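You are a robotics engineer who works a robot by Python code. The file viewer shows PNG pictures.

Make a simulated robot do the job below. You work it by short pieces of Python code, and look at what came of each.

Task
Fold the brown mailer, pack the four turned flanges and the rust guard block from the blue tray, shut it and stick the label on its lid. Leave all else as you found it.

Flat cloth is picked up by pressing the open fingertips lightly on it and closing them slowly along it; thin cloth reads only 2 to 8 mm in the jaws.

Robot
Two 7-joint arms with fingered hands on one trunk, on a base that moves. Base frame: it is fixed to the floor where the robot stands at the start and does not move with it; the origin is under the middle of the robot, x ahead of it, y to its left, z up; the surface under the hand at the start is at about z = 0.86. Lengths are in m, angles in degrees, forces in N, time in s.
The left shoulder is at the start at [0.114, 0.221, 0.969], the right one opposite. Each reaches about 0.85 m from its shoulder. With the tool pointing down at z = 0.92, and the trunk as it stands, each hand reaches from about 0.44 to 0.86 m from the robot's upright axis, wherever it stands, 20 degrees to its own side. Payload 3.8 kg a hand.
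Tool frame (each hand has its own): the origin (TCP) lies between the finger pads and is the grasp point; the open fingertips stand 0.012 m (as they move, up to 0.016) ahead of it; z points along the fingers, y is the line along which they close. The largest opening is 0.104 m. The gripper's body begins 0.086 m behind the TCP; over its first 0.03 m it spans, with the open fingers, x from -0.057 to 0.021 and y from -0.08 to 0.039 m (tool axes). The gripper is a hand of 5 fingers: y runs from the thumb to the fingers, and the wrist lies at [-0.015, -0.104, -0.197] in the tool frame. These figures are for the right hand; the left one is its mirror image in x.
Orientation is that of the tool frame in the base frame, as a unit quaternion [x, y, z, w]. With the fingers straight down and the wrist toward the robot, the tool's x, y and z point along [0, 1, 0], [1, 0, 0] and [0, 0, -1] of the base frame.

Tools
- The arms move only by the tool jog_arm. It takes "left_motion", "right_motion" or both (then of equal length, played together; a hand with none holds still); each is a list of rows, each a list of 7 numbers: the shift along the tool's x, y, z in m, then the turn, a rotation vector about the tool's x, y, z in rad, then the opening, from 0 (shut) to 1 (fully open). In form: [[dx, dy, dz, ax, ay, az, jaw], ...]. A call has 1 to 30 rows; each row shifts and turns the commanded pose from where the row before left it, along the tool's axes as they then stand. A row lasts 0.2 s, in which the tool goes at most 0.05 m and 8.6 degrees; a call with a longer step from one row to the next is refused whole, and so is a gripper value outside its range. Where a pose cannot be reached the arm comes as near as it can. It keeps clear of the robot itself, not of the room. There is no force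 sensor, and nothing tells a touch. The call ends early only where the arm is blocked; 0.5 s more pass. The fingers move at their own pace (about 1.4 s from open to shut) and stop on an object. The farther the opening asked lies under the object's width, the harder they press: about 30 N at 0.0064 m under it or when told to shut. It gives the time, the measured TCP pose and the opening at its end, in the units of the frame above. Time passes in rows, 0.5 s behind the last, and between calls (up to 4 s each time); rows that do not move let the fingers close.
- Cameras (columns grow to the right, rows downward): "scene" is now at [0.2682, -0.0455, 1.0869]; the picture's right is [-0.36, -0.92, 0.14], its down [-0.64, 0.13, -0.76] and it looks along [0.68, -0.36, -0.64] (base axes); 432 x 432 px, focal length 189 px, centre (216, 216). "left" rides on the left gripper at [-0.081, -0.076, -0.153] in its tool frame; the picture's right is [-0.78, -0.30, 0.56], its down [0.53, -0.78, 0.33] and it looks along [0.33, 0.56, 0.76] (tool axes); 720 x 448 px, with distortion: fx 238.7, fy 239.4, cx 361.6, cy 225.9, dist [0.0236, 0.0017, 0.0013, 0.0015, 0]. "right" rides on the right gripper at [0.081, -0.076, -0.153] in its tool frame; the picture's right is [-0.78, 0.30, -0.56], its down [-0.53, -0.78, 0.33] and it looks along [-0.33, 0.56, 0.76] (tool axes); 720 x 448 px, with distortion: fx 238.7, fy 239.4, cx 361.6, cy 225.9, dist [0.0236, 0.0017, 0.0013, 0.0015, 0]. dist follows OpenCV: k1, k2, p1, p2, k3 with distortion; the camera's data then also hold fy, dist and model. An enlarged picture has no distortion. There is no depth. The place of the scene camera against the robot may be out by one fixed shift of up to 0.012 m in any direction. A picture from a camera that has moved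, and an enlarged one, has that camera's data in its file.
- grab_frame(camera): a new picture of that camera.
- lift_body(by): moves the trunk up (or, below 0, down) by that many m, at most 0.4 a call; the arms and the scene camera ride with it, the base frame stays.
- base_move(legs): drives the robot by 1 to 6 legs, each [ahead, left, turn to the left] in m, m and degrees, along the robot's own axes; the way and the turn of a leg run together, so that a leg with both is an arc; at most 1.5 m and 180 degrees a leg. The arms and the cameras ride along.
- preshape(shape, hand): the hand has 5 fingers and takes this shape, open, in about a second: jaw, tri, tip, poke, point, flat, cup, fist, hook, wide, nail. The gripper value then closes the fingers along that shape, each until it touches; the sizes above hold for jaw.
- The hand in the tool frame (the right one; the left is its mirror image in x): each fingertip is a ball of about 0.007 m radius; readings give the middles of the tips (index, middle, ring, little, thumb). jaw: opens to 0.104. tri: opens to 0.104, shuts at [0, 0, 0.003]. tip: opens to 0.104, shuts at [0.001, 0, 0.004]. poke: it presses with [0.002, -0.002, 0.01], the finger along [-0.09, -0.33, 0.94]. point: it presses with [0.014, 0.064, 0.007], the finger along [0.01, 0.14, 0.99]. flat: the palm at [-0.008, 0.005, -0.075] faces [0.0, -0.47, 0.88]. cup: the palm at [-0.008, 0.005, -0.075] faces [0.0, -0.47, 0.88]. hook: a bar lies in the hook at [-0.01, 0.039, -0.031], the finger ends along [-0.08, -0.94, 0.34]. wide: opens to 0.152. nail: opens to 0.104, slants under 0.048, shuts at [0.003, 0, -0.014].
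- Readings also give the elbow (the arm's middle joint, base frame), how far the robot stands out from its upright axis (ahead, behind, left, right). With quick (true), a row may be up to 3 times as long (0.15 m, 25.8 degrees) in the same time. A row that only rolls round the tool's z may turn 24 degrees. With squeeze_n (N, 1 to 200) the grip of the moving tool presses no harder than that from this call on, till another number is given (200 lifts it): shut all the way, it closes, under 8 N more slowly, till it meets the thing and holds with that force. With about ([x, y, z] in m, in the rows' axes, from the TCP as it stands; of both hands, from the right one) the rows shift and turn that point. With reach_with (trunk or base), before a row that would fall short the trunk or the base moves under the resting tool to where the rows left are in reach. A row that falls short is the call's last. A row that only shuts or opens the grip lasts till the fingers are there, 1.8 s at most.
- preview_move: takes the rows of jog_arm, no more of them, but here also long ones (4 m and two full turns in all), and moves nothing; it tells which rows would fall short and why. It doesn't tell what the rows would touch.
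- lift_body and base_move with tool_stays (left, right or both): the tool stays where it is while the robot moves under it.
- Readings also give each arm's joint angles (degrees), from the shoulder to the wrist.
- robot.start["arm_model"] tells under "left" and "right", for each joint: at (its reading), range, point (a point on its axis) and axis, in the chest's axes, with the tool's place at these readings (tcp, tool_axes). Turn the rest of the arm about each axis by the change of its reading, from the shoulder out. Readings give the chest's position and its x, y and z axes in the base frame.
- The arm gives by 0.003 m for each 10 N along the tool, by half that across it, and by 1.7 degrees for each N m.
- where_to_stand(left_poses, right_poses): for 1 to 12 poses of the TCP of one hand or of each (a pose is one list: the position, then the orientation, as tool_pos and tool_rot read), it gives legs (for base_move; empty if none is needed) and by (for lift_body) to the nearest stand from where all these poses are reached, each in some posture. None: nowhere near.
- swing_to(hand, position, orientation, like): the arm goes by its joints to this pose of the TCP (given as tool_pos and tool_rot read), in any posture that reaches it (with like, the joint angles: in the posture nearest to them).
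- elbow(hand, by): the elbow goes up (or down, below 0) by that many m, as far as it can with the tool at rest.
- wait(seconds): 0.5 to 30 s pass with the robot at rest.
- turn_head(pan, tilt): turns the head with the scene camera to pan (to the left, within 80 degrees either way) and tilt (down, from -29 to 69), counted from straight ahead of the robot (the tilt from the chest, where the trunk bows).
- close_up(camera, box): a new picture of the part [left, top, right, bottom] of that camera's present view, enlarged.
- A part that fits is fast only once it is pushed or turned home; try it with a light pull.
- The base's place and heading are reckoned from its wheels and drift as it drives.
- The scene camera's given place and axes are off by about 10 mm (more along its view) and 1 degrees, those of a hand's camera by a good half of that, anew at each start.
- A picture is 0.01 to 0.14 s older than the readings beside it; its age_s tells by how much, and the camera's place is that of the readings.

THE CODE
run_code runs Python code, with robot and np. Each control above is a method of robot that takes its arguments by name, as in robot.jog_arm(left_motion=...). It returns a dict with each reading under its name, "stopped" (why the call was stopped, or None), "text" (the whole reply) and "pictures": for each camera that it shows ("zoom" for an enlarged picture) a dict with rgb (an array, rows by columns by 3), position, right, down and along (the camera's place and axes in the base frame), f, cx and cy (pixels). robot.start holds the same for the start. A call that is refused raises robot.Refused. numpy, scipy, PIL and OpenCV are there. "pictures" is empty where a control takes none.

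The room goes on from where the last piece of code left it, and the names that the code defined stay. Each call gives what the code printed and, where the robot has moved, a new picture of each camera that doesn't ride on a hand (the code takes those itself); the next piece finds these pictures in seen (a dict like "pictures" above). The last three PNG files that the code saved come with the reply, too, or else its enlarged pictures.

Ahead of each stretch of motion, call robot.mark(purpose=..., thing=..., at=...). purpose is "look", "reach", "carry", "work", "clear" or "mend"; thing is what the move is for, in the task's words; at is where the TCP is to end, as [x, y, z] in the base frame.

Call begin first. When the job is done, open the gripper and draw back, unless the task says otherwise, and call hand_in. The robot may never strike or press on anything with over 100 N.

Request:
begin()

```text
The code runs in /workdir/runs/start0.
t: 0.0
left_tool_pos: [0.4903, -0.083, 1.0155]
left_tool_rot: [0.707, 0.708, 0.0, 0.001]
left_grip_width: 0.1039
left_shape: jaw
left_fingertips: [[-0.006, 0.0579, 0.003], [0.0111, 0.0585, 0.0041], [0.0279, 0.0599, 0.0001], [0.0436, 0.0574, -0.0183], [-0.0004, -0.059, 0.0027]]
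left_joint angles: [126.5, 5.3, -62.4, 94.3, 67.7, -115.2, 78.5]
left_elbow: [0.3925, 0.2209, 1.056]
right_tool_pos: [0.3434, -0.4489, 1.0528]
right_tool_rot: [0.707, 0.707, 0.0, 0.0]
right_grip_width: 0.1033
right_shape: jaw
right_fingertips: [[0.0056, 0.0585, 0.0029], [-0.0106, 0.0592, 0.0035], [-0.0283, 0.0591, 0.0006], [-0.0432, 0.0569, -0.019], [0.0, -0.0589, 0.0019]]
right_joint angles: [83.6, 134.0, -26.4, 113.2, 128.4, -80.4, 0.0]
right_elbow: [-0.0447, -0.4406, 1.0813]
trunk travel left (down, up): [-0.075, 0.381]
robot x, y, heading: [-0.0027, -0.0017, -0.2]
stands out: [0.566, 0.319, 0.292, 0.511]
chest position: [0.077, -0.0008, 0.9833]
chest axes: [[0.9295, 0.0, -0.3689], [0.0, 1.0, 0.0001], [0.3689, -0.0001, 0.9295]]
head pan, tilt: [-22.5, 20.0]
at 0 s; pictures: scene
```

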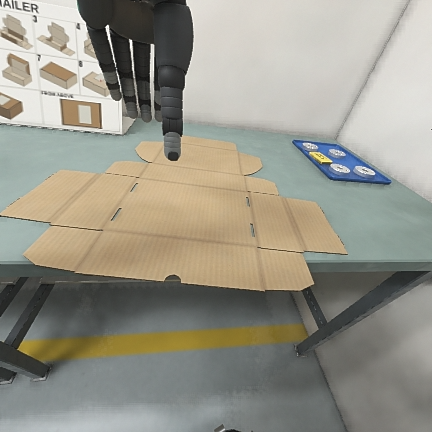

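```python
import numpy as np, json
from PIL import Image
print({k:v for k,v in robot.start.items() if k not in ('pictures','text')})
p=robot.start['pictures']['scene']
print({k:v for k,v in p.items() if k!='rgb'})
z=robot.close_up(camera='scene',box=[0,0,144,144])
Image.fromarray(z['pictures']['zoom']['rgb']).save('a.png')
print(z['pictures']['zoom']['rgb'].shape)
z=robot.close_up(camera='scene',box=[280,110,400,230])
Image.fromarray(z['pictures']['zoom']['rgb']).save('b.png')
z=robot.close_up(camera='scene',box=[0,60,360,420])
Image.fromarray(z['pictures']['zoom']['rgb']).save('c.png')
```

```text
{'stopped': None, 't': 0.0, 'left_tool_pos': [0.4903, -0.083, 1.0155], 'left_tool_rot': [0.707, 0.708, 0.0, 0.001], 'left_grip_width': 0.1039, 'left_shape': 'jaw', 'left_fingertips': [[-0.006, 0.0579, 0.003], [0.0111, 0.0585, 0.0041], [0.0279, 0.0599, 0.0001], [0.0436, 0.0574, -0.0183], [-0.0004, -0.059, 0.0027]], 'left_joint angles': [126.5, 5.3, -62.4, 94.3, 67.7, -115.2, 78.5], 'left_elbow': [0.3925, 0.2209, 1.056], 'right_tool_pos': [0.3434, -0.4489, 1.0528], 'right_tool_rot': [0.707, 0.707, 0.0, 0.0], 'right_grip_width': 0.1033, 'right_shape': 'jaw', 'right_fingertips': [[0.0056, 0.0585, 0.0029], [-0.0106, 0.0592, 0.0035], [-0.0283, 0.0591, 0.0006], [-0.0432, 0.0569, -0.019], [0.0, -0.0589, 0.0019]], 'right_joint angles': [83.6, 134.0, -26.4, 113.2, 128.4, -80.4, 0.0], 'right_elbow': [-0.0447, -0.4406, 1.0813], 'trunk travel left (down, up)': [-0.075, 0.381], 'robot x, y, heading': [-0.0027, -0.0017, -0.2], 'stands out': [0.566, 0.319, 0.292, 0.511], 'chest position': [0.077, -0.0008, 0.9833], 'chest axes': [[0.9295, 0.0, -0.3689], [0.0, 1.0, 0.0001], [0.3689, -0.0001, 0.9295]], 'head pan, tilt': [-22.5, 20.0], 'arm_model': {'left': {'at': [126.55, 5.32, -62.44, 94.32, 67.73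, -115.17, 78.55], 'range': [[-66.0, 170.0], [-23.0, 147.0], [-147.0, 147.0], [2.0, 144.0], [-164.0, 164.0], [-115.0, 115.0], [-172.0, 172.0]], 'point': [[0.0396, 0.1522, 0.0002], [0.0397, 0.2212, 0.0001], [0.1097, 0.2293, 0.0521], [0.267, 0.2222, 0.1858], [0.2618, 0.1299, 0.2436], [0.2018, -0.068, 0.3272], [0.2487, -0.068, 0.2985]], 'axis': [[0.0, -1.0, 0.0001], [-0.5957, 0.0001, 0.8032], [-0.7997, -0.0928, -0.5932], [0.5626, -0.4608, -0.6864], [0.2693, 0.8871, -0.3748], [-0.5101, -0.1987, -0.8368], [-0.8538, -0.0002, 0.5205]], 'slides': [False, False, False, False, False, False, False], 'tcp': [0.3716, -0.0829, 0.1823], 'tool_axes': [[-0.0003, 1.0, 0.0], [0.9296, 0.0003, 0.3687], [0.3687, 0.0001, -0.9296]]}, 'right': {'at': [83.64, 133.96, -26.44, 113.23, 128.45, -80.38, 0.0], 'range': [[-66.0, 170.0], [-23.0, 147.0], [-147.0, 147.0], [2.0, 144.0], [-164.0, 164.0], [-115.0, 115.0], [-172.0, 172.0]], 'point': [[0.0396, -0.152, 0.0002], [0.0396, -0.221, 0.0002], [-0.0208, -0.284, 0.0069], [-0.1495, -0.4403, 0.0479], [-0.0946, -0.4635, 0.1392], [0.0516, -0.4635, 0.3076], [0.0986, -0.4635, 0.279]], 'axis': [[0.0, -1.0, 0.0001], [-0.1104, -0.0001, -0.9939], [-0.69, -0.7198, 0.0767], [-0.5914, 0.6217, 0.5136], [0.6557, -0.0001, 0.7551], [0.0, -1.0, -0.0001], [0.854, 0.0001, -0.5203]], 'slides': [False, False, False, False, False, False, False], 'tcp': [0.2215, -0.4485, 0.1628], 'tool_axes': [[-0.0001, 1.0, 0.0001], [0.9295, 0.0, 0.3689], [0.3689, 0.0001, -0.9295]]}}}
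{'position': array([ 0.2682, -0.0455,  1.0869]), 'right': array([-0.3557, -0.9239,  0.1411]), 'down': array([-0.6405,  0.1311, -0.7566]), 'along': array([ 0.6806, -0.3595, -0.6384]), 'f': 188.8, 'cx': 216.0, 'cy': 216.0, 'age_s': 0.033}
(432, 432, 3)
at 0 s; pictures: a.png, b.png, c.png
```

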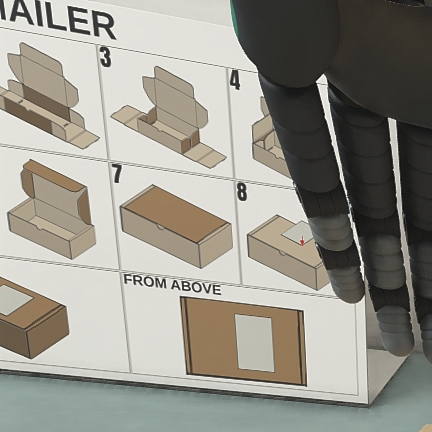

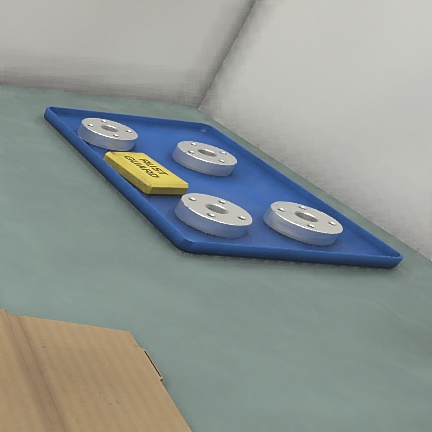

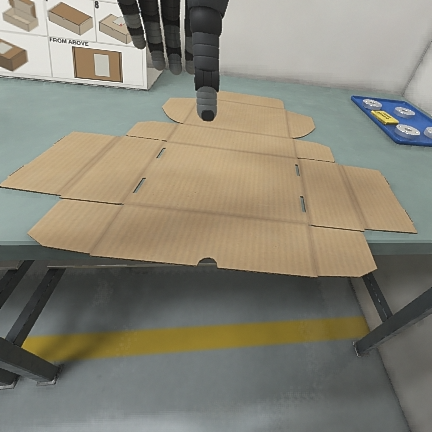

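```python
for c in ('left','right'):
    r=robot.grab_frame(camera=c)
    Image.fromarray(r['pictures'][c]['rgb']).save(c+'.png')
    print({k:v for k,v in r['pictures'][c].items() if k!='rgb'})
S0=robot.start['pictures']['scene']
robot.mark(purpose='look',thing='instruction poster and label',at=[0.4903,-0.083,1.0155])
r=robot.turn_head(pan=25,tilt=15)
print(r['text'])
```

```text
{'position': array([ 0.4139, -0.1638,  1.1688]), 'right': array([-0.2965, -0.7755, -0.5574]), 'down': array([-0.7769,  0.5353, -0.3315]), 'along': array([ 0.5554,  0.3348, -0.7612]), 'f': 238.7, 'cx': 361.6, 'cy': 225.9, 'fy': 239.4, 'dist': array([0.0236, 0.0017, 0.0013, 0.0015, 0.    ]), 'model': 'radial', 'age_s': 0.026}
{'position': array([ 0.2657, -0.3666,  1.2046]), 'right': array([ 0.2962, -0.7756,  0.5574]), 'down': array([-0.7771, -0.535 , -0.3315]), 'along': array([ 0.5553, -0.335 , -0.7612]), 'f': 238.7, 'cx': 361.6, 'cy': 225.9, 'fy': 239.4, 'dist': array([0.0236, 0.0017, 0.0013, 0.0015, 0.    ]), 'model': 'radial', 'age_s': 0.031}
t: 1.6
left_tool_pos: [0.4903, -0.083, 1.0155]
left_tool_rot: [0.707, 0.708, 0.0, 0.001]
left_grip_width: 0.1039
left_shape: jaw
left_fingertips: [[-0.006, 0.0579, 0.003], [0.0111, 0.0585, 0.0041], [0.0279, 0.0599, 0.0001], [0.0436, 0.0574, -0.0183], [-0.0004, -0.059, 0.0027]]
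left_joint angles: [126.5, 5.3, -62.4, 94.3, 67.7, -115.2, 78.5]
left_elbow: [0.3925, 0.2209, 1.056]
right_tool_pos: [0.3434, -0.4489, 1.0528]
right_tool_rot: [0.707, 0.707, 0.0, 0.0]
right_grip_width: 0.1033
right_shape: jaw
right_fingertips: [[0.0056, 0.0585, 0.0029], [-0.0106, 0.0592, 0.0035], [-0.0283, 0.0591, 0.0006], [-0.0432, 0.0569, -0.019], [0.0, -0.0589, 0.0019]]
right_joint angles: [83.6, 134.0, -26.4, 113.2, 128.4, -80.4, 0.0]
right_elbow: [-0.0447, -0.4406, 1.0813]
trunk travel left (down, up): [-0.075, 0.381]
robot x, y, heading: [-0.0027, -0.0017, -0.2]
stands out: [0.566, 0.319, 0.292, 0.511]
chest position: [0.077, -0.0008, 0.9833]
chest axes: [[0.9295, 0.0001, -0.3688], [0.0, 1.0, 0.0001], [0.3688, -0.0001, 0.9295]]
head pan, tilt: [24.9, 15.0]
at 2 s; pictures: scene, left.png, right.png
```

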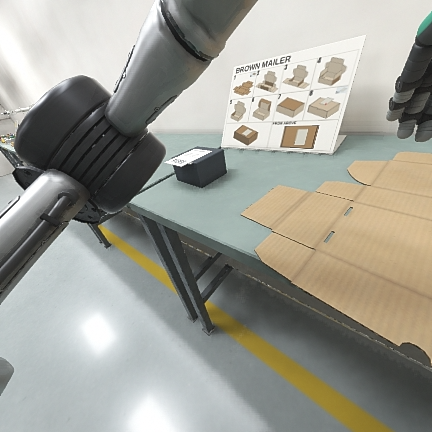

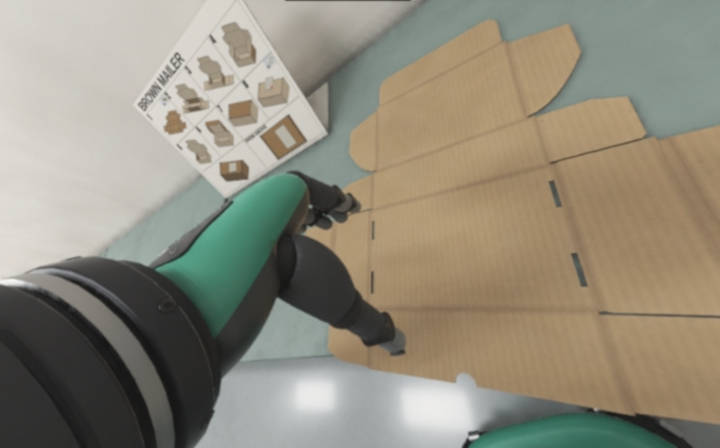

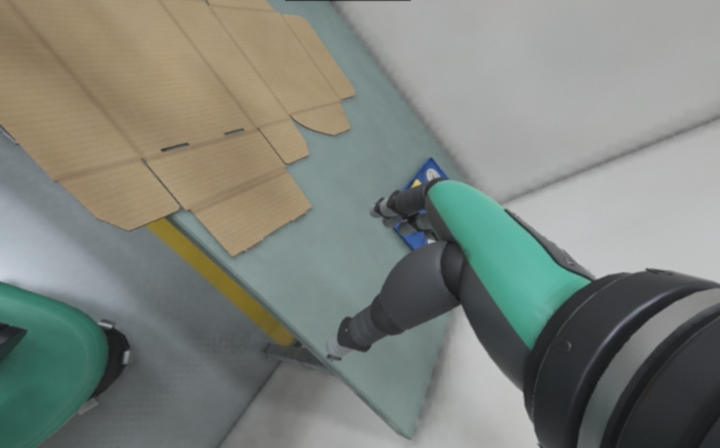

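```python
S1=seen['scene']
def zoom(cam,box,name,scale=1):
    z=robot.close_up(camera=cam,box=box)['pictures']['zoom']
    im=Image.fromarray(z['rgb'])
    if scale!=1: im=im.resize((int(im.width*scale),int(im.height*scale)),Image.LANCZOS)
    im.save(name); return z
z=zoom('scene',[225,35,297,107],'a.png',2)
z=zoom('scene',[290,35,370,115],'b.png',2)
z=zoom('scene',[218,88,298,168],'c.png',2)
```

```text
at 2 s; pictures: a.png, b.png, c.png
```

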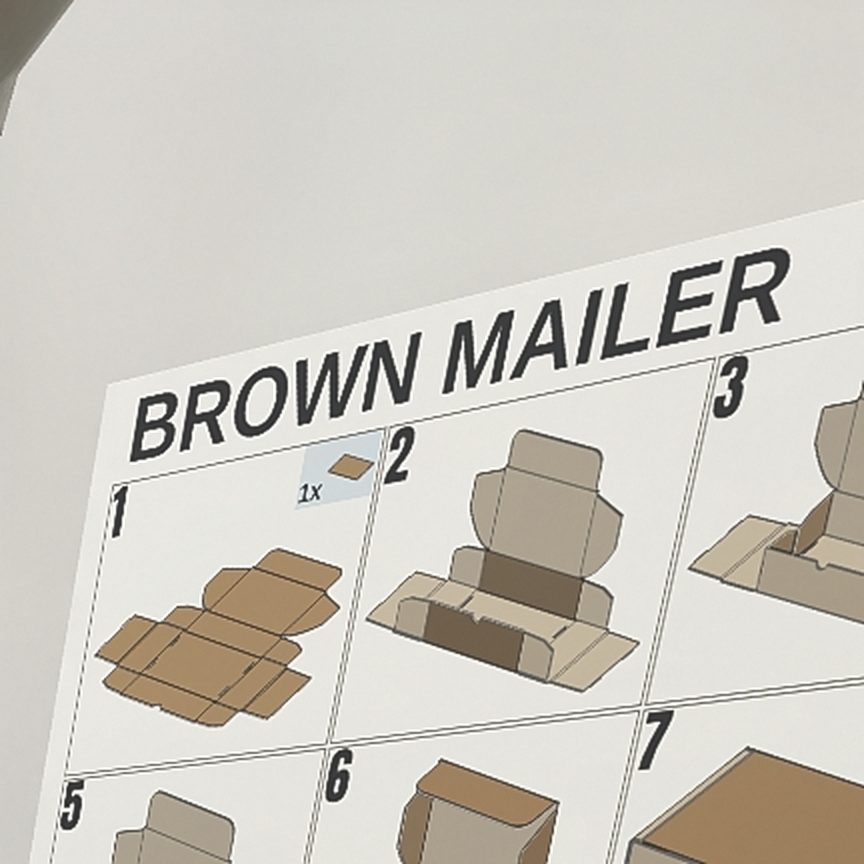

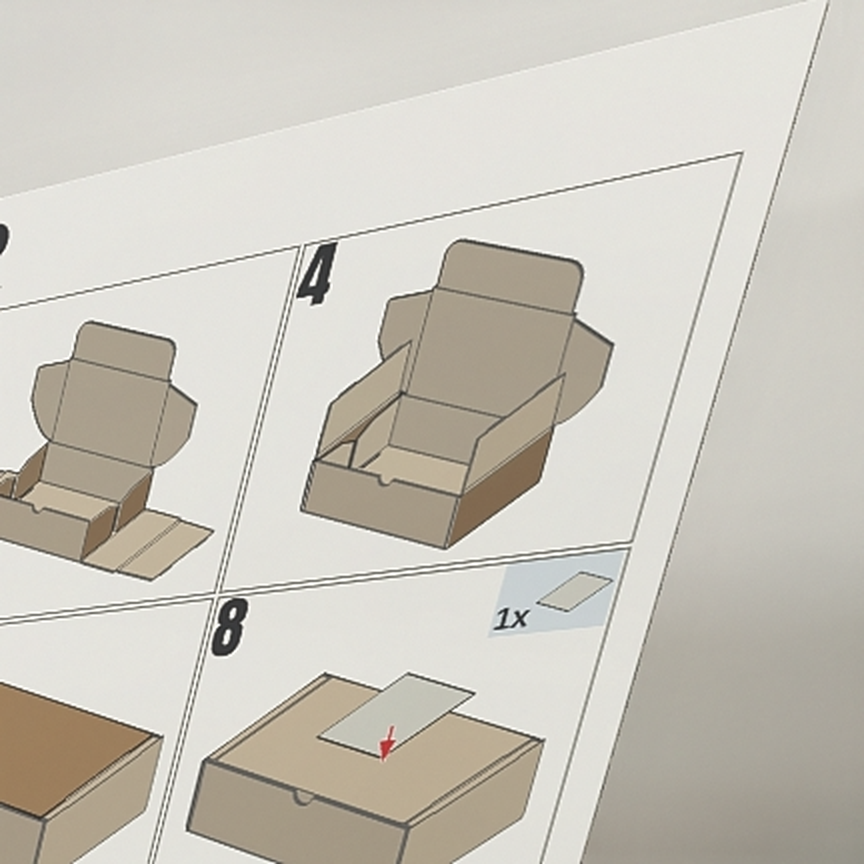

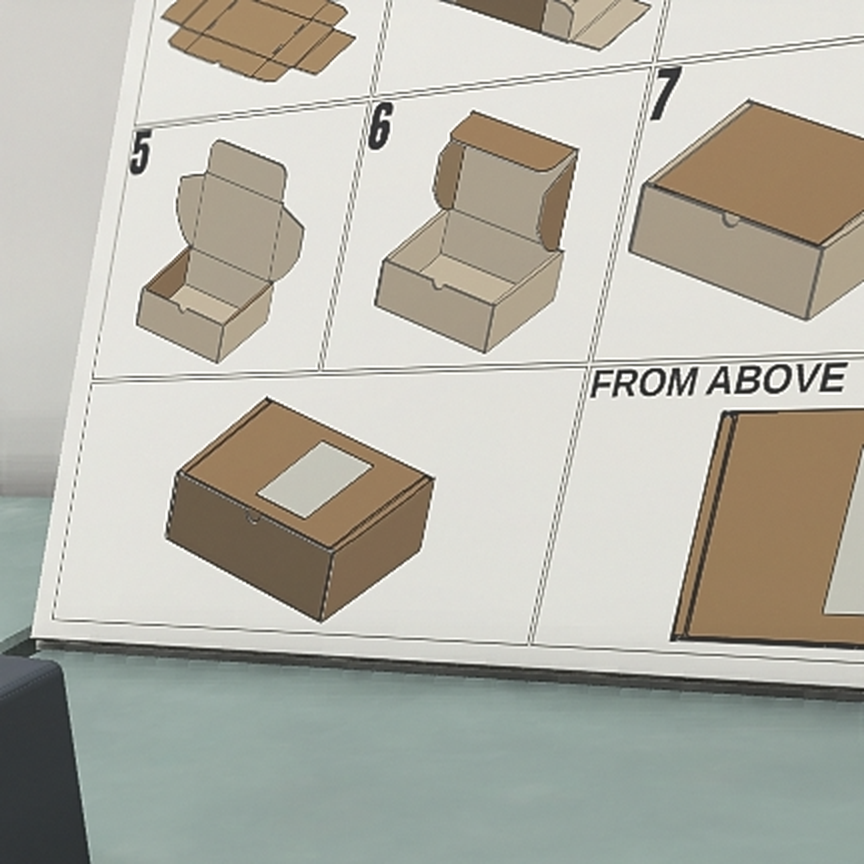

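```python
z=zoom('scene',[275,85,355,165],'a.png',2)
Zl=zoom('scene',[158,130,238,210],'b.png',2)
z=zoom('left',[130,0,340,200],'c.png',1.5)
```

```text
at 2 s; pictures: a.png, b.png, c.png
```

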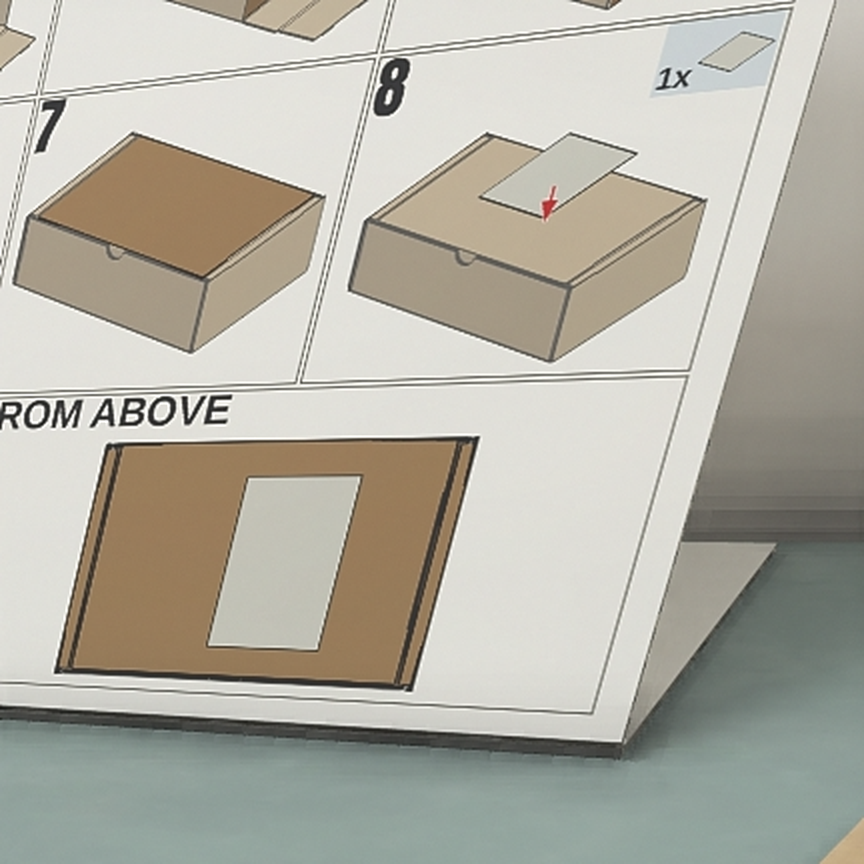

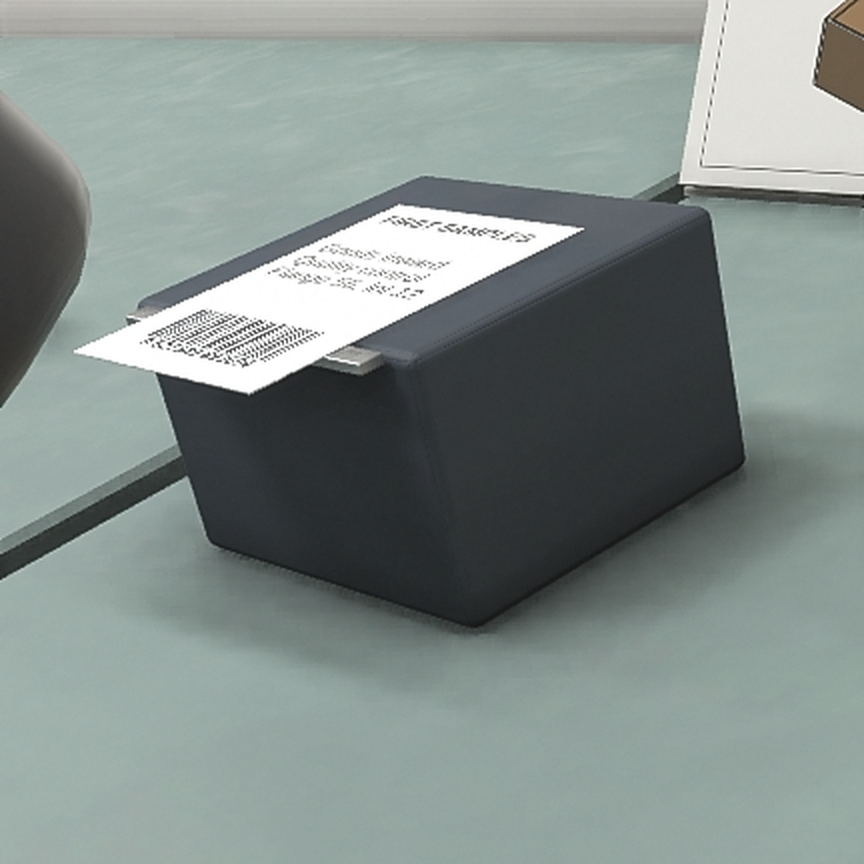

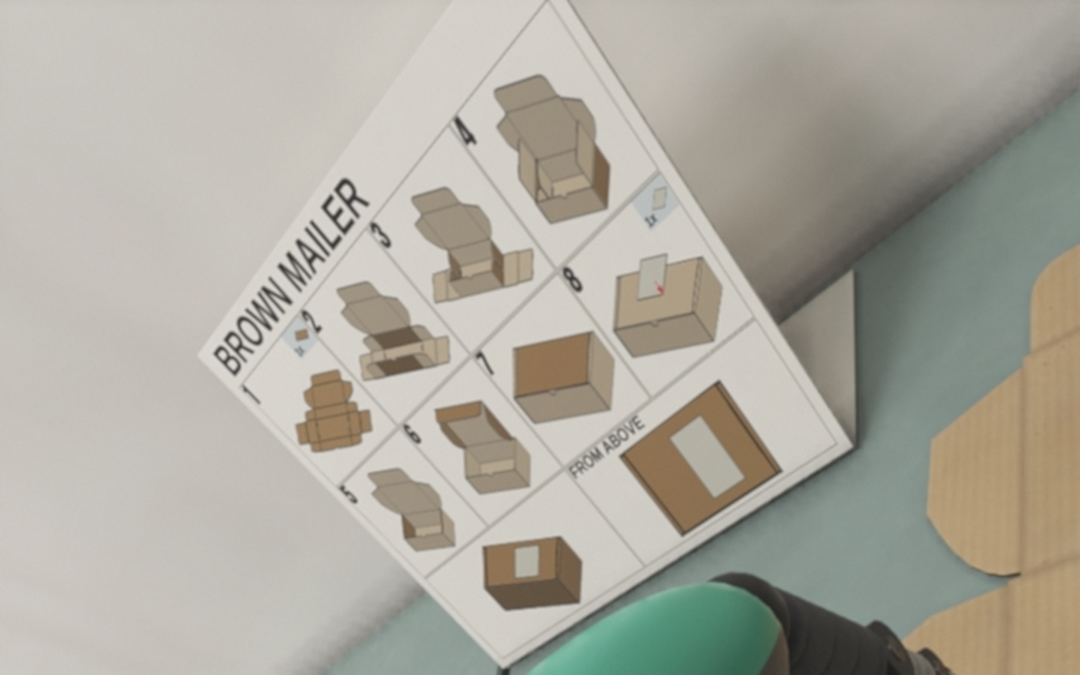

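```python
import cv2
from scipy.spatial.transform import Rotation as Rot
def proj(p,P):
    P=np.asarray(P,float); d=P-p['position']
    R=np.array([p['right'],p['down'],p['along']])
    c=d@R.T
    x=c[...,0]/c[...,2]; y=c[...,1]/c[...,2]
    if p.get('dist') is not None:
        k1,k2,p1,p2,k3=p['dist']; r2=x*x+y*y
        f=1+k1*r2+k2*r2*r2+k3*r2**3
        x,y=x*f+2*p1*x*y+p2*(r2+2*x*x), y*f+p1*(r2+2*y*y)+2*p2*x*y
    u=p['cx']+p['f']*x; v=p['cy']+p.get('fy',p['f'])*y
    u=np.where(c[...,2]>0.005,u,-1e4)
    return np.stack([u,v],-1)
def ray(p,uv):
    uv=np.asarray(uv,float)
    x=(uv[...,0]-p['cx'])/p['f']; y=(uv[...,1]-p['cy'])/p.get('fy',p['f'])
    if p.get('dist') is not None:
        k1,k2,p1,p2,k3=p['dist']; x0,y0=x,y
        for _ in range(20):
            r2=x*x+y*y; f=1+k1*r2+k2*r2*r2+k3*r2**3
            x,y=(x0-(2*p1*x*y+p2*(r2+2*x*x)))/f,(y0-(p1*(r2+2*y*y)+2*p2*x*y))/f
    d=x[...,None]*p['right']+y[...,None]*p['down']+p['along']
    return d/np.linalg.norm(d,axis=-1,keepdims=True)
def onz(p,uv,z):
    d=ray(p,uv); t=(z-p['position'][2])/d[...,2]
    return p['position']+d*t[...,None]
def ortho(p,z,xr=(0.3,0.95),yr=(-0.5,0.25),res=0.0008,grid=0.05):
    xs=np.arange(xr[1],xr[0],-res); ys=np.arange(yr[1],yr[0],-res)
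    X,Y=np.meshgrid(xs,ys,indexing='ij')
    uv=proj(p,np.stack([X,Y,np.full_like(X,z)],-1)).astype(np.float32)
    im=cv2.remap(np.ascontiguousarray(p['rgb']),uv[...,0],uv[...,1],cv2.INTER_CUBIC)
    if grid:
        ov=im.copy()
        for x in np.arange(np.ceil(xr[0]/grid)*grid,xr[1],grid):
            r=int(round((xr[1]-x)/res)); cv2.line(ov,(0,r),(im.shape[1],r),(255,255,255),1); cv2.putText(im,'%.2f'%x,(2,r-2),0,0.4,(255,0,0),1);cv2.putText(ov,'%.2f'%x,(2,r-2),0,0.4,(255,0,0),1)
        for y in np.arange(np.ceil(yr[0]/grid)*grid,yr[1],grid):
            c=int(round((yr[1]-y)/res)); cv2.line(ov,(c,0),(c,im.shape[0]),(255,255,255),1); cv2.putText(im,'%.2f'%y,(c+2,12),0,0.4,(255,0,0),1);cv2.putText(ov,'%.2f'%y,(c+2,12),0,0.4,(255,0,0),1)
        im=cv2.addWeighted(im,0.75,ov,0.25,0)
    return im
def save(im,name): Image.fromarray(im).save(name)
L0=robot.grab_frame(camera='left')['pictures']['left']; R0=robot.grab_frame(camera='right')['pictures']['right']
save(ortho(S0,0.863),'a.png'); save(ortho(L0,0.863),'b.png'); save(ortho(R0,0.863),'c.png')
print(Zl.keys(), {k:v for k,v in Zl.items() if k!='rgb'})
```

```text
dict_keys(['position', 'right', 'down', 'along', 'f', 'cx', 'cy', 'age_s', 'rgb']) {'position': array([0.271 , 0.0502, 1.097 ]), 'right': array([ 0.3918, -0.9068, -0.1556]), 'down': array([-0.575 , -0.1093, -0.8108]), 'along': array([ 0.7182,  0.4072, -0.5643]), 'f': 1019.3, 'cx': 313.2, 'cy': 464.4, 'age_s': 0.049}
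at 2 s; pictures: a.png, b.png, c.png
```

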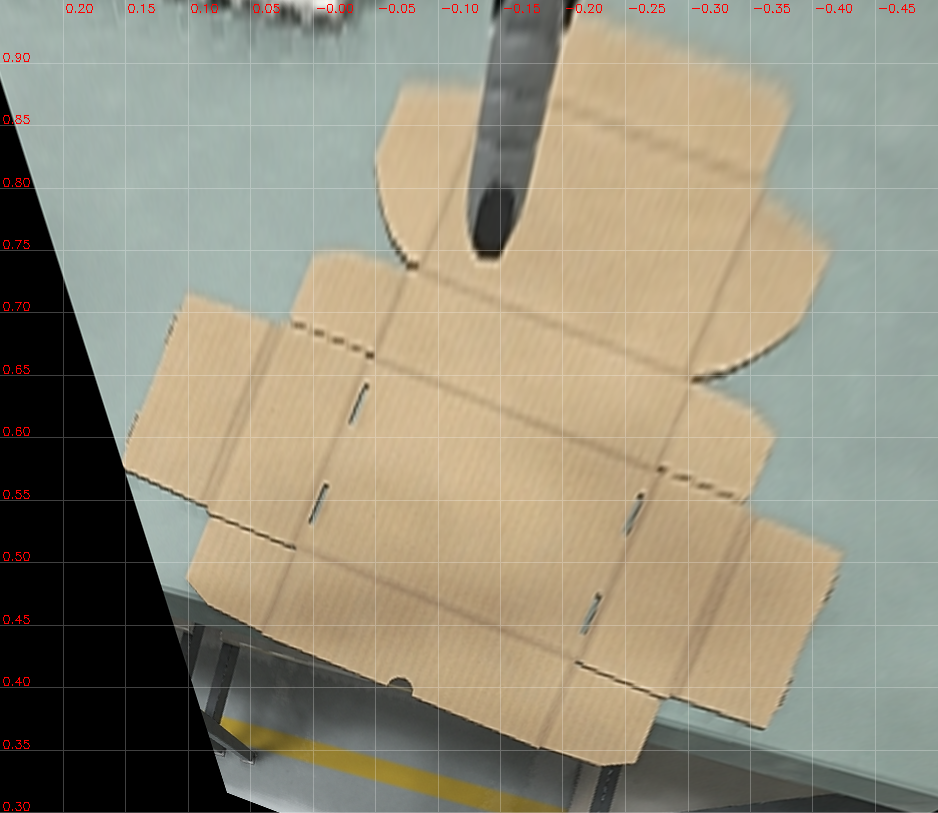

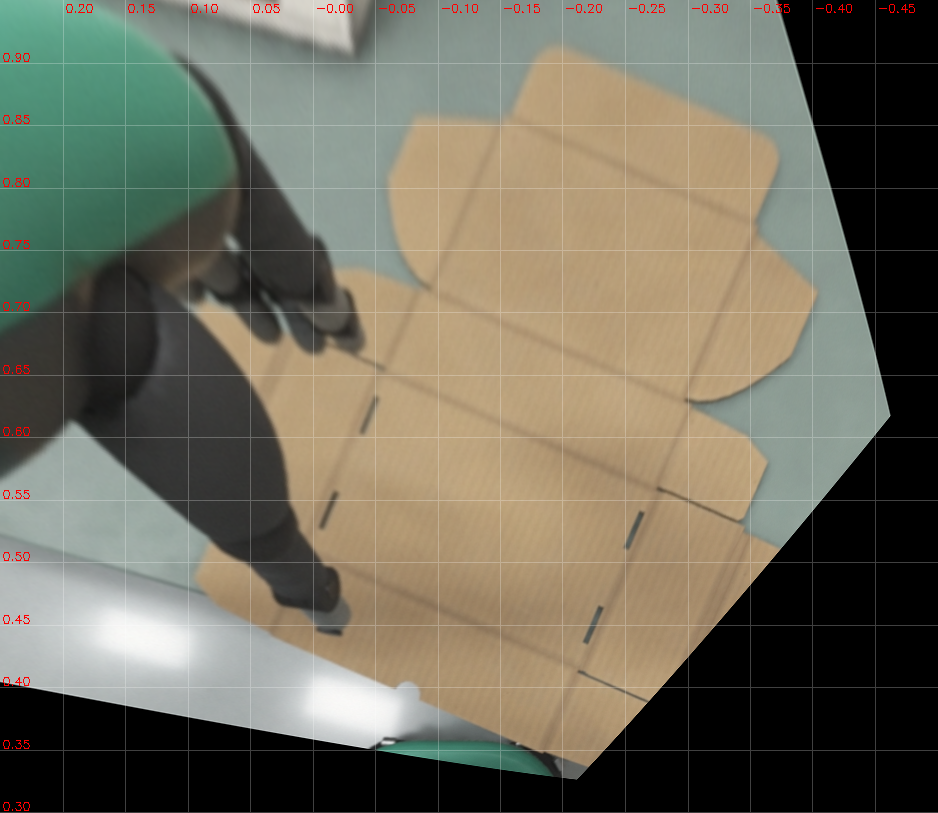

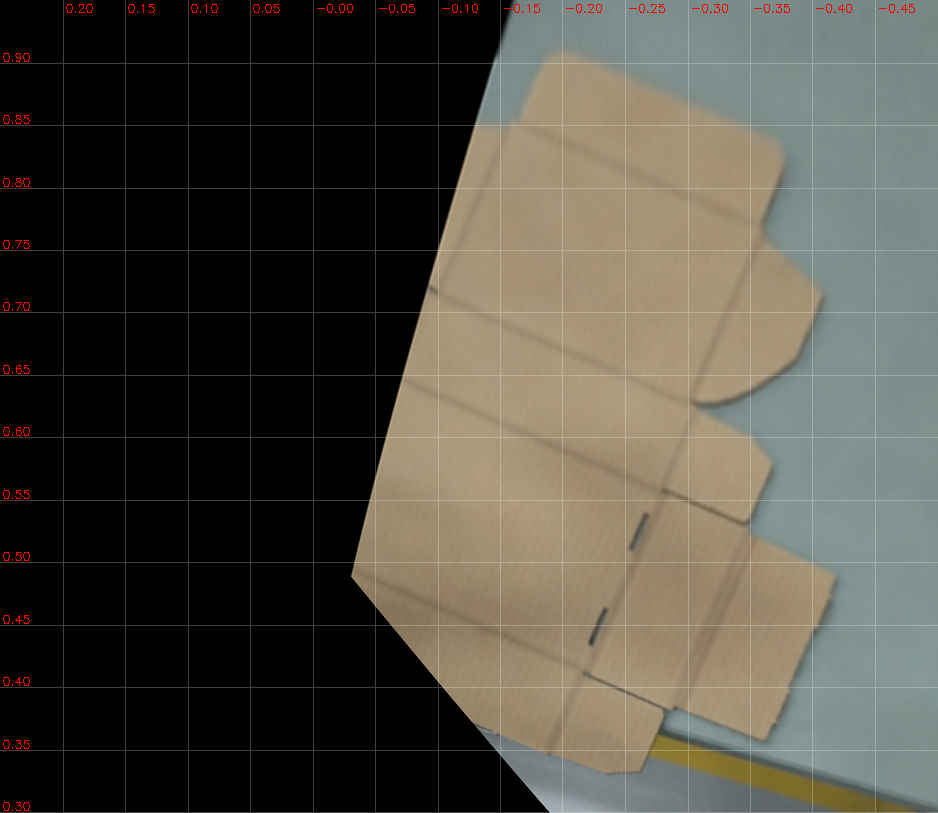

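```python
import time
t0=time.time()
def zat(cam,P,half,base=None):
    p=base if base is not None else robot.grab_frame(camera=cam)['pictures'][cam]
    uv=proj(p,P); H,W=p['rgb'].shape[:2]
    hx=half*W/H; hy=half
    u=np.clip(uv[0],hx,W-hx); v=np.clip(uv[1],hy,H-hy)
    return robot.close_up(camera=cam,box=[int(u-hx),int(v-hy),int(u+hx),int(v+hy)])['pictures']['zoom']
za=zat('right',[0.43,-0.36,0.863],60,R0)
zb=zat('right',[0.68,-0.34,0.863],60,R0)
zc=zat('scene',[0.62,0.08,0.863],50,S1)
print(time.time()-t0)
for z,n in ((za,'a'),(zb,'b'),(zc,'c')):
    save(cv2.resize(z['rgb'],None,fx=1.6,fy=1.6,interpolation=cv2.INTER_CUBIC),n+'.png')
```

```text
1.9014065265655518
at 2 s; pictures: a.png, b.png, c.png
```

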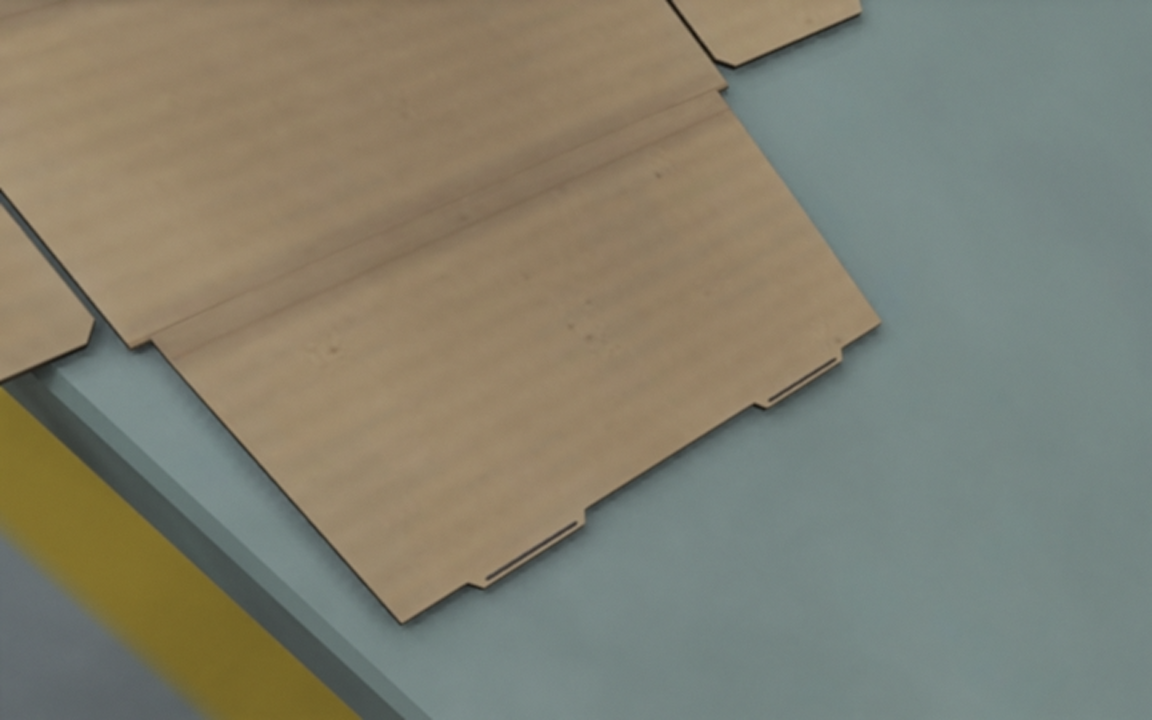

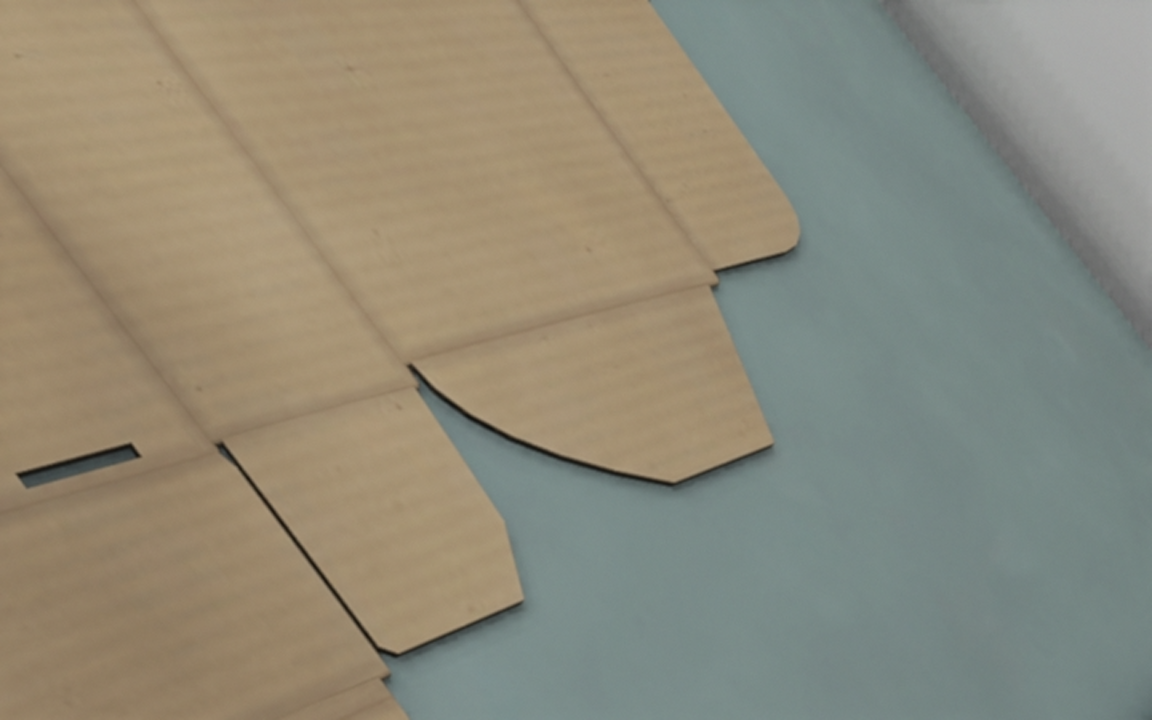

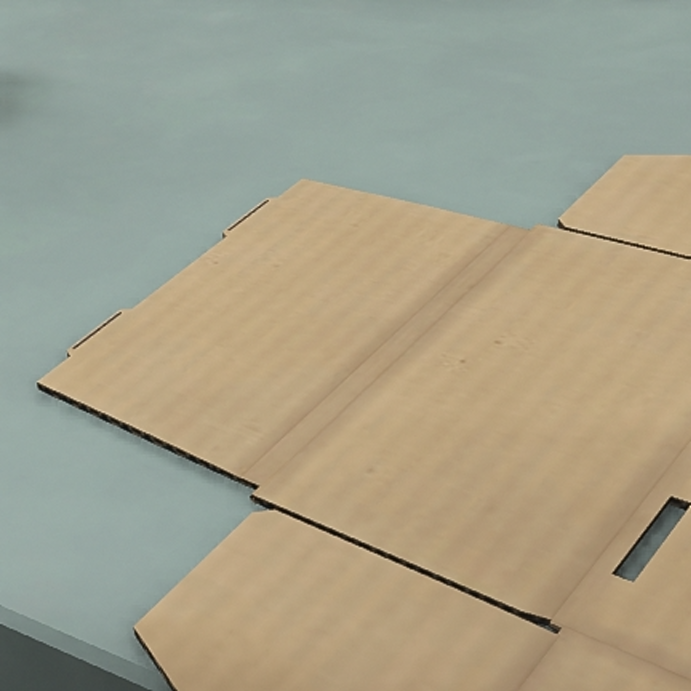

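```python
def hires(cam,n=3,region=None):
    """list of zoom tiles covering the region of the camera's view"""
    W,H=(432,432) if cam=='scene' else (720,448)
    x0,y0,x1,y1=region if region else (0,0,W,H)
    w,h=W/n,H/n
    nx=max(1,int(np.ceil((x1-x0-w)/(w*0.85)))+1); ny=max(1,int(np.ceil((y1-y0-h)/(h*0.85)))+1)
    out=[]
    for a in np.linspace(x0,max(x0,x1-w),nx):
        for b in np.linspace(y0,max(y0,y1-h),ny):
            a=min(a,W-w); b=min(b,H-h)
            out.append(robot.close_up(camera=cam,box=[int(a),int(b),int(a+w),int(b+h)])['pictures']['zoom'])
    return out
def sample(tiles,P):
    best=np.full(P.shape[:-1],-1e9); im=np.zeros(P.shape[:-1]+(3,),np.uint8)
    for p in tiles:
        uv=proj(p,P).astype(np.float32); H,W=p['rgb'].shape[:2]
        m=np.minimum(np.minimum(uv[...,0],W-1-uv[...,0]),np.minimum(uv[...,1],H-1-uv[...,1]))
        r=cv2.remap(np.ascontiguousarray(p['rgb']),uv[...,0],uv[...,1],cv2.INTER_CUBIC)
        k=(m>best)&(m>0); im[k]=r[k]; best=np.where(k,m,best)
    return im
def frame(o,ang):
    T=np.eye(4); T[:3,:3]=Rot.from_euler('z',ang,degrees=True).as_matrix(); T[:3,3]=o; return T
def tf(T,P): return np.asarray(P,float)@T[:3,:3].T+T[:3,3]
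def orthoF(tiles,T,ur,vr,res=0.0005,grid=0.02,z=0):
    xs=np.arange(ur[1],ur[0],-res); ys=np.arange(vr[1],vr[0],-res)
    X,Y=np.meshgrid(xs,ys,indexing='ij')
    im=sample(tiles,tf(T,np.stack([X,Y,np.full_like(X,z)],-1)))
    if grid:
        ov=im.copy()
        for x in np.arange(np.ceil(ur[0]/grid)*grid,ur[1],grid):
            r=int(round((ur[1]-x)/res)); cv2.line(ov,(0,r),(im.shape[1],r),(255,255,255),1)
            for I in (im,ov): cv2.putText(I,'%d'%round(x*1000),(2,r-2),0,0.35,(255,0,0),1)
        for y in np.arange(np.ceil(vr[0]/grid)*grid,vr[1],grid):
            c=int(round((vr[1]-y)/res)); cv2.line(ov,(c,0),(c,im.shape[0]),(255,255,255),1)
            for I in (im,ov): cv2.putText(I,'%d'%round(y*1000),(c+1,10),0,0.33,(255,0,0),1)
        im=cv2.addWeighted(im,0.85,ov,0.15,0)
    return im
TL0=hires('left',3,(280,0,720,448)); TR0=hires('right',3,(0,0,480,448)); TS1=hires('scene',4,(120,100,432,400))
TB=frame([0.5335,-0.135,0.862],-22.7)
save(orthoF(TL0,TB,(-0.18,0.40),(-0.30,0.30)),'a.png')
save(orthoF(TR0,TB,(-0.18,0.40),(-0.30,0.30)),'b.png')
save(orthoF(TS1,TB,(-0.18,0.40),(-0.30,0.30)),'c.png')
```

```text
at 2 s; pictures: a.png, b.png, c.png
```

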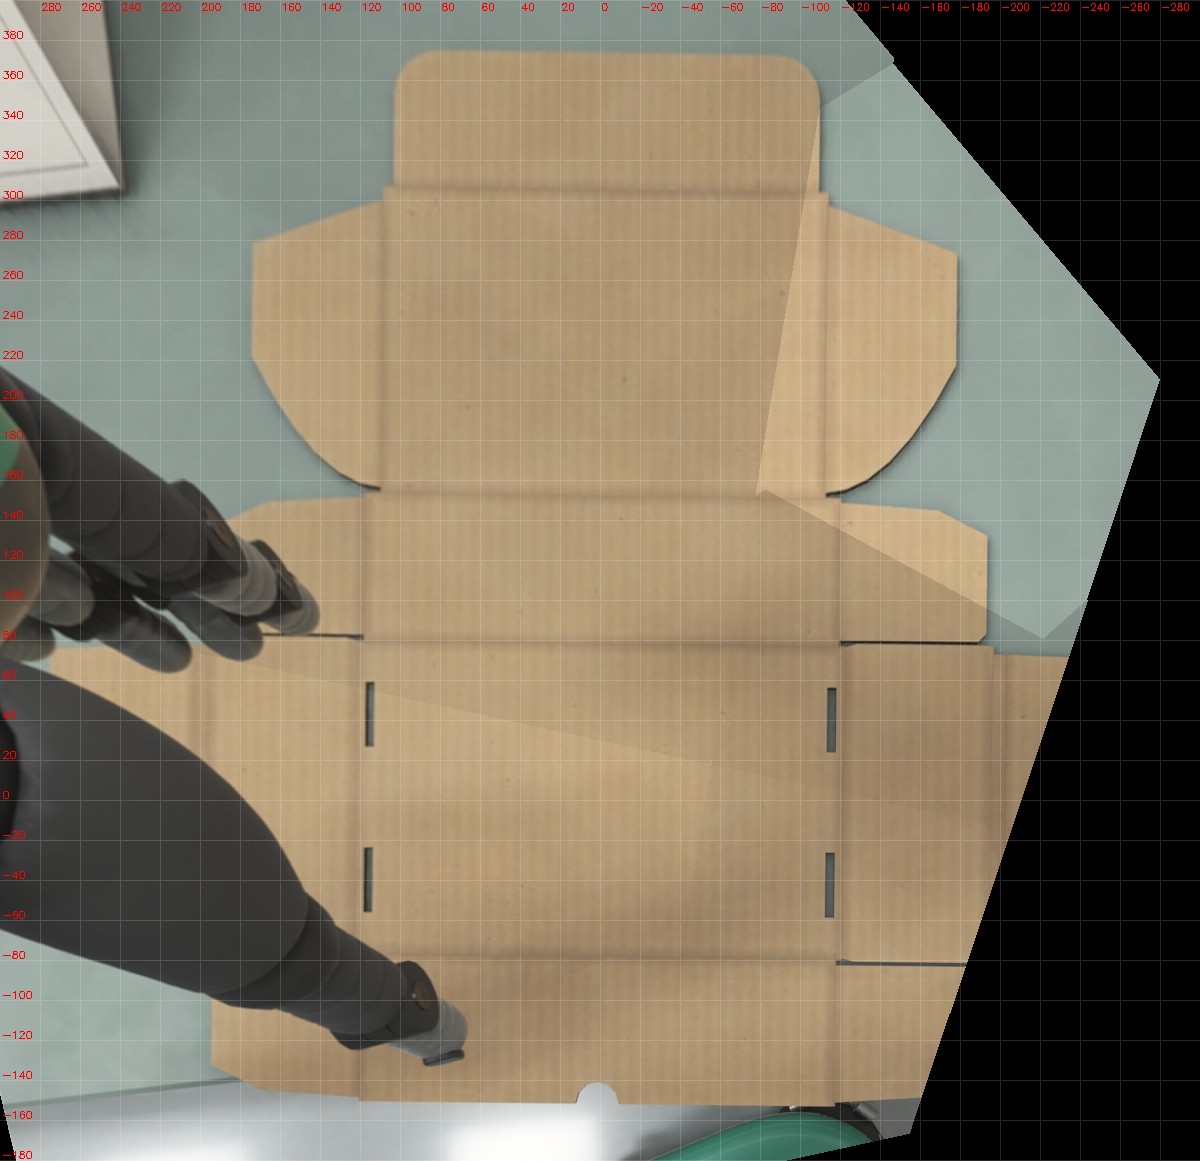

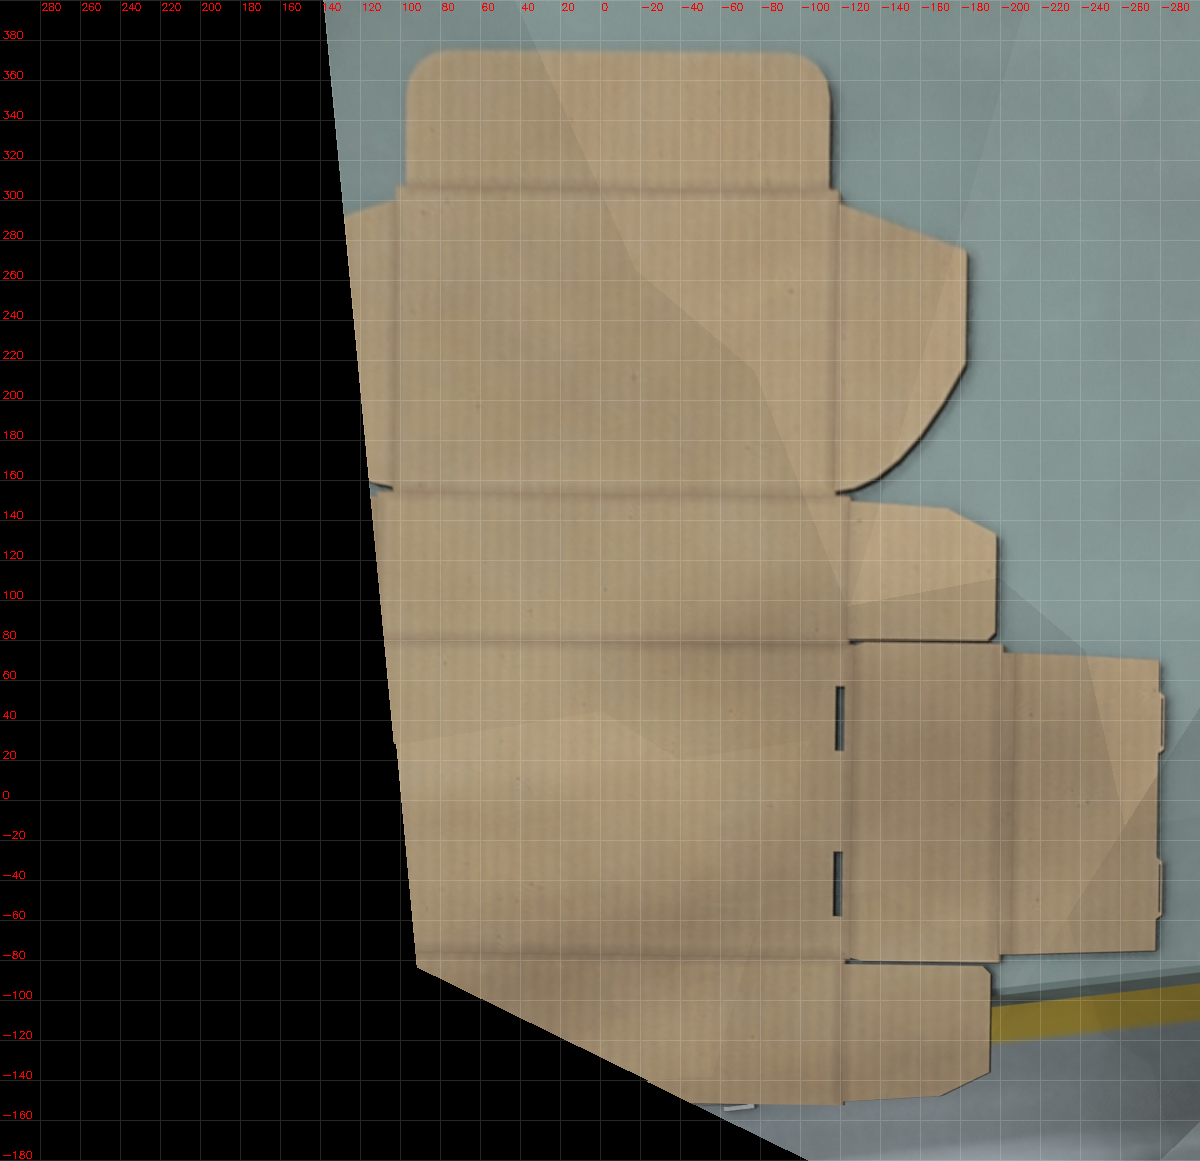

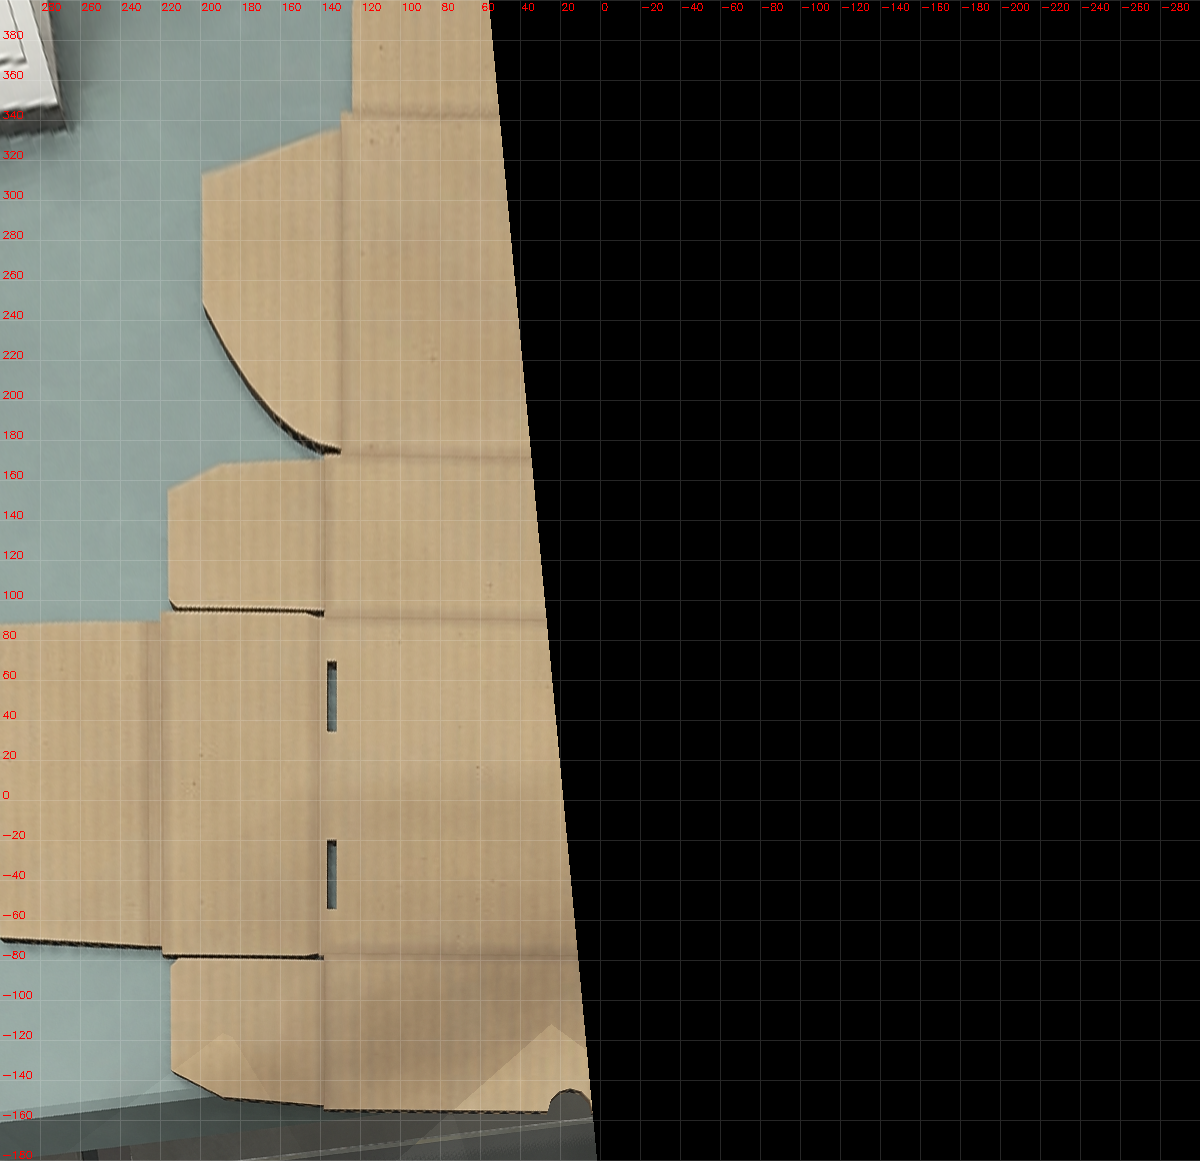

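```python
z=zoom('left',[345,295,445,357],'a.png',1.5)
z=zoom('left',[280,170,390,238],'b.png',1.5)
z=zoom('scene',[340,10,432,160],'c.png',2)
```

```text
at 2 s; pictures: a.png, b.png, c.png
```

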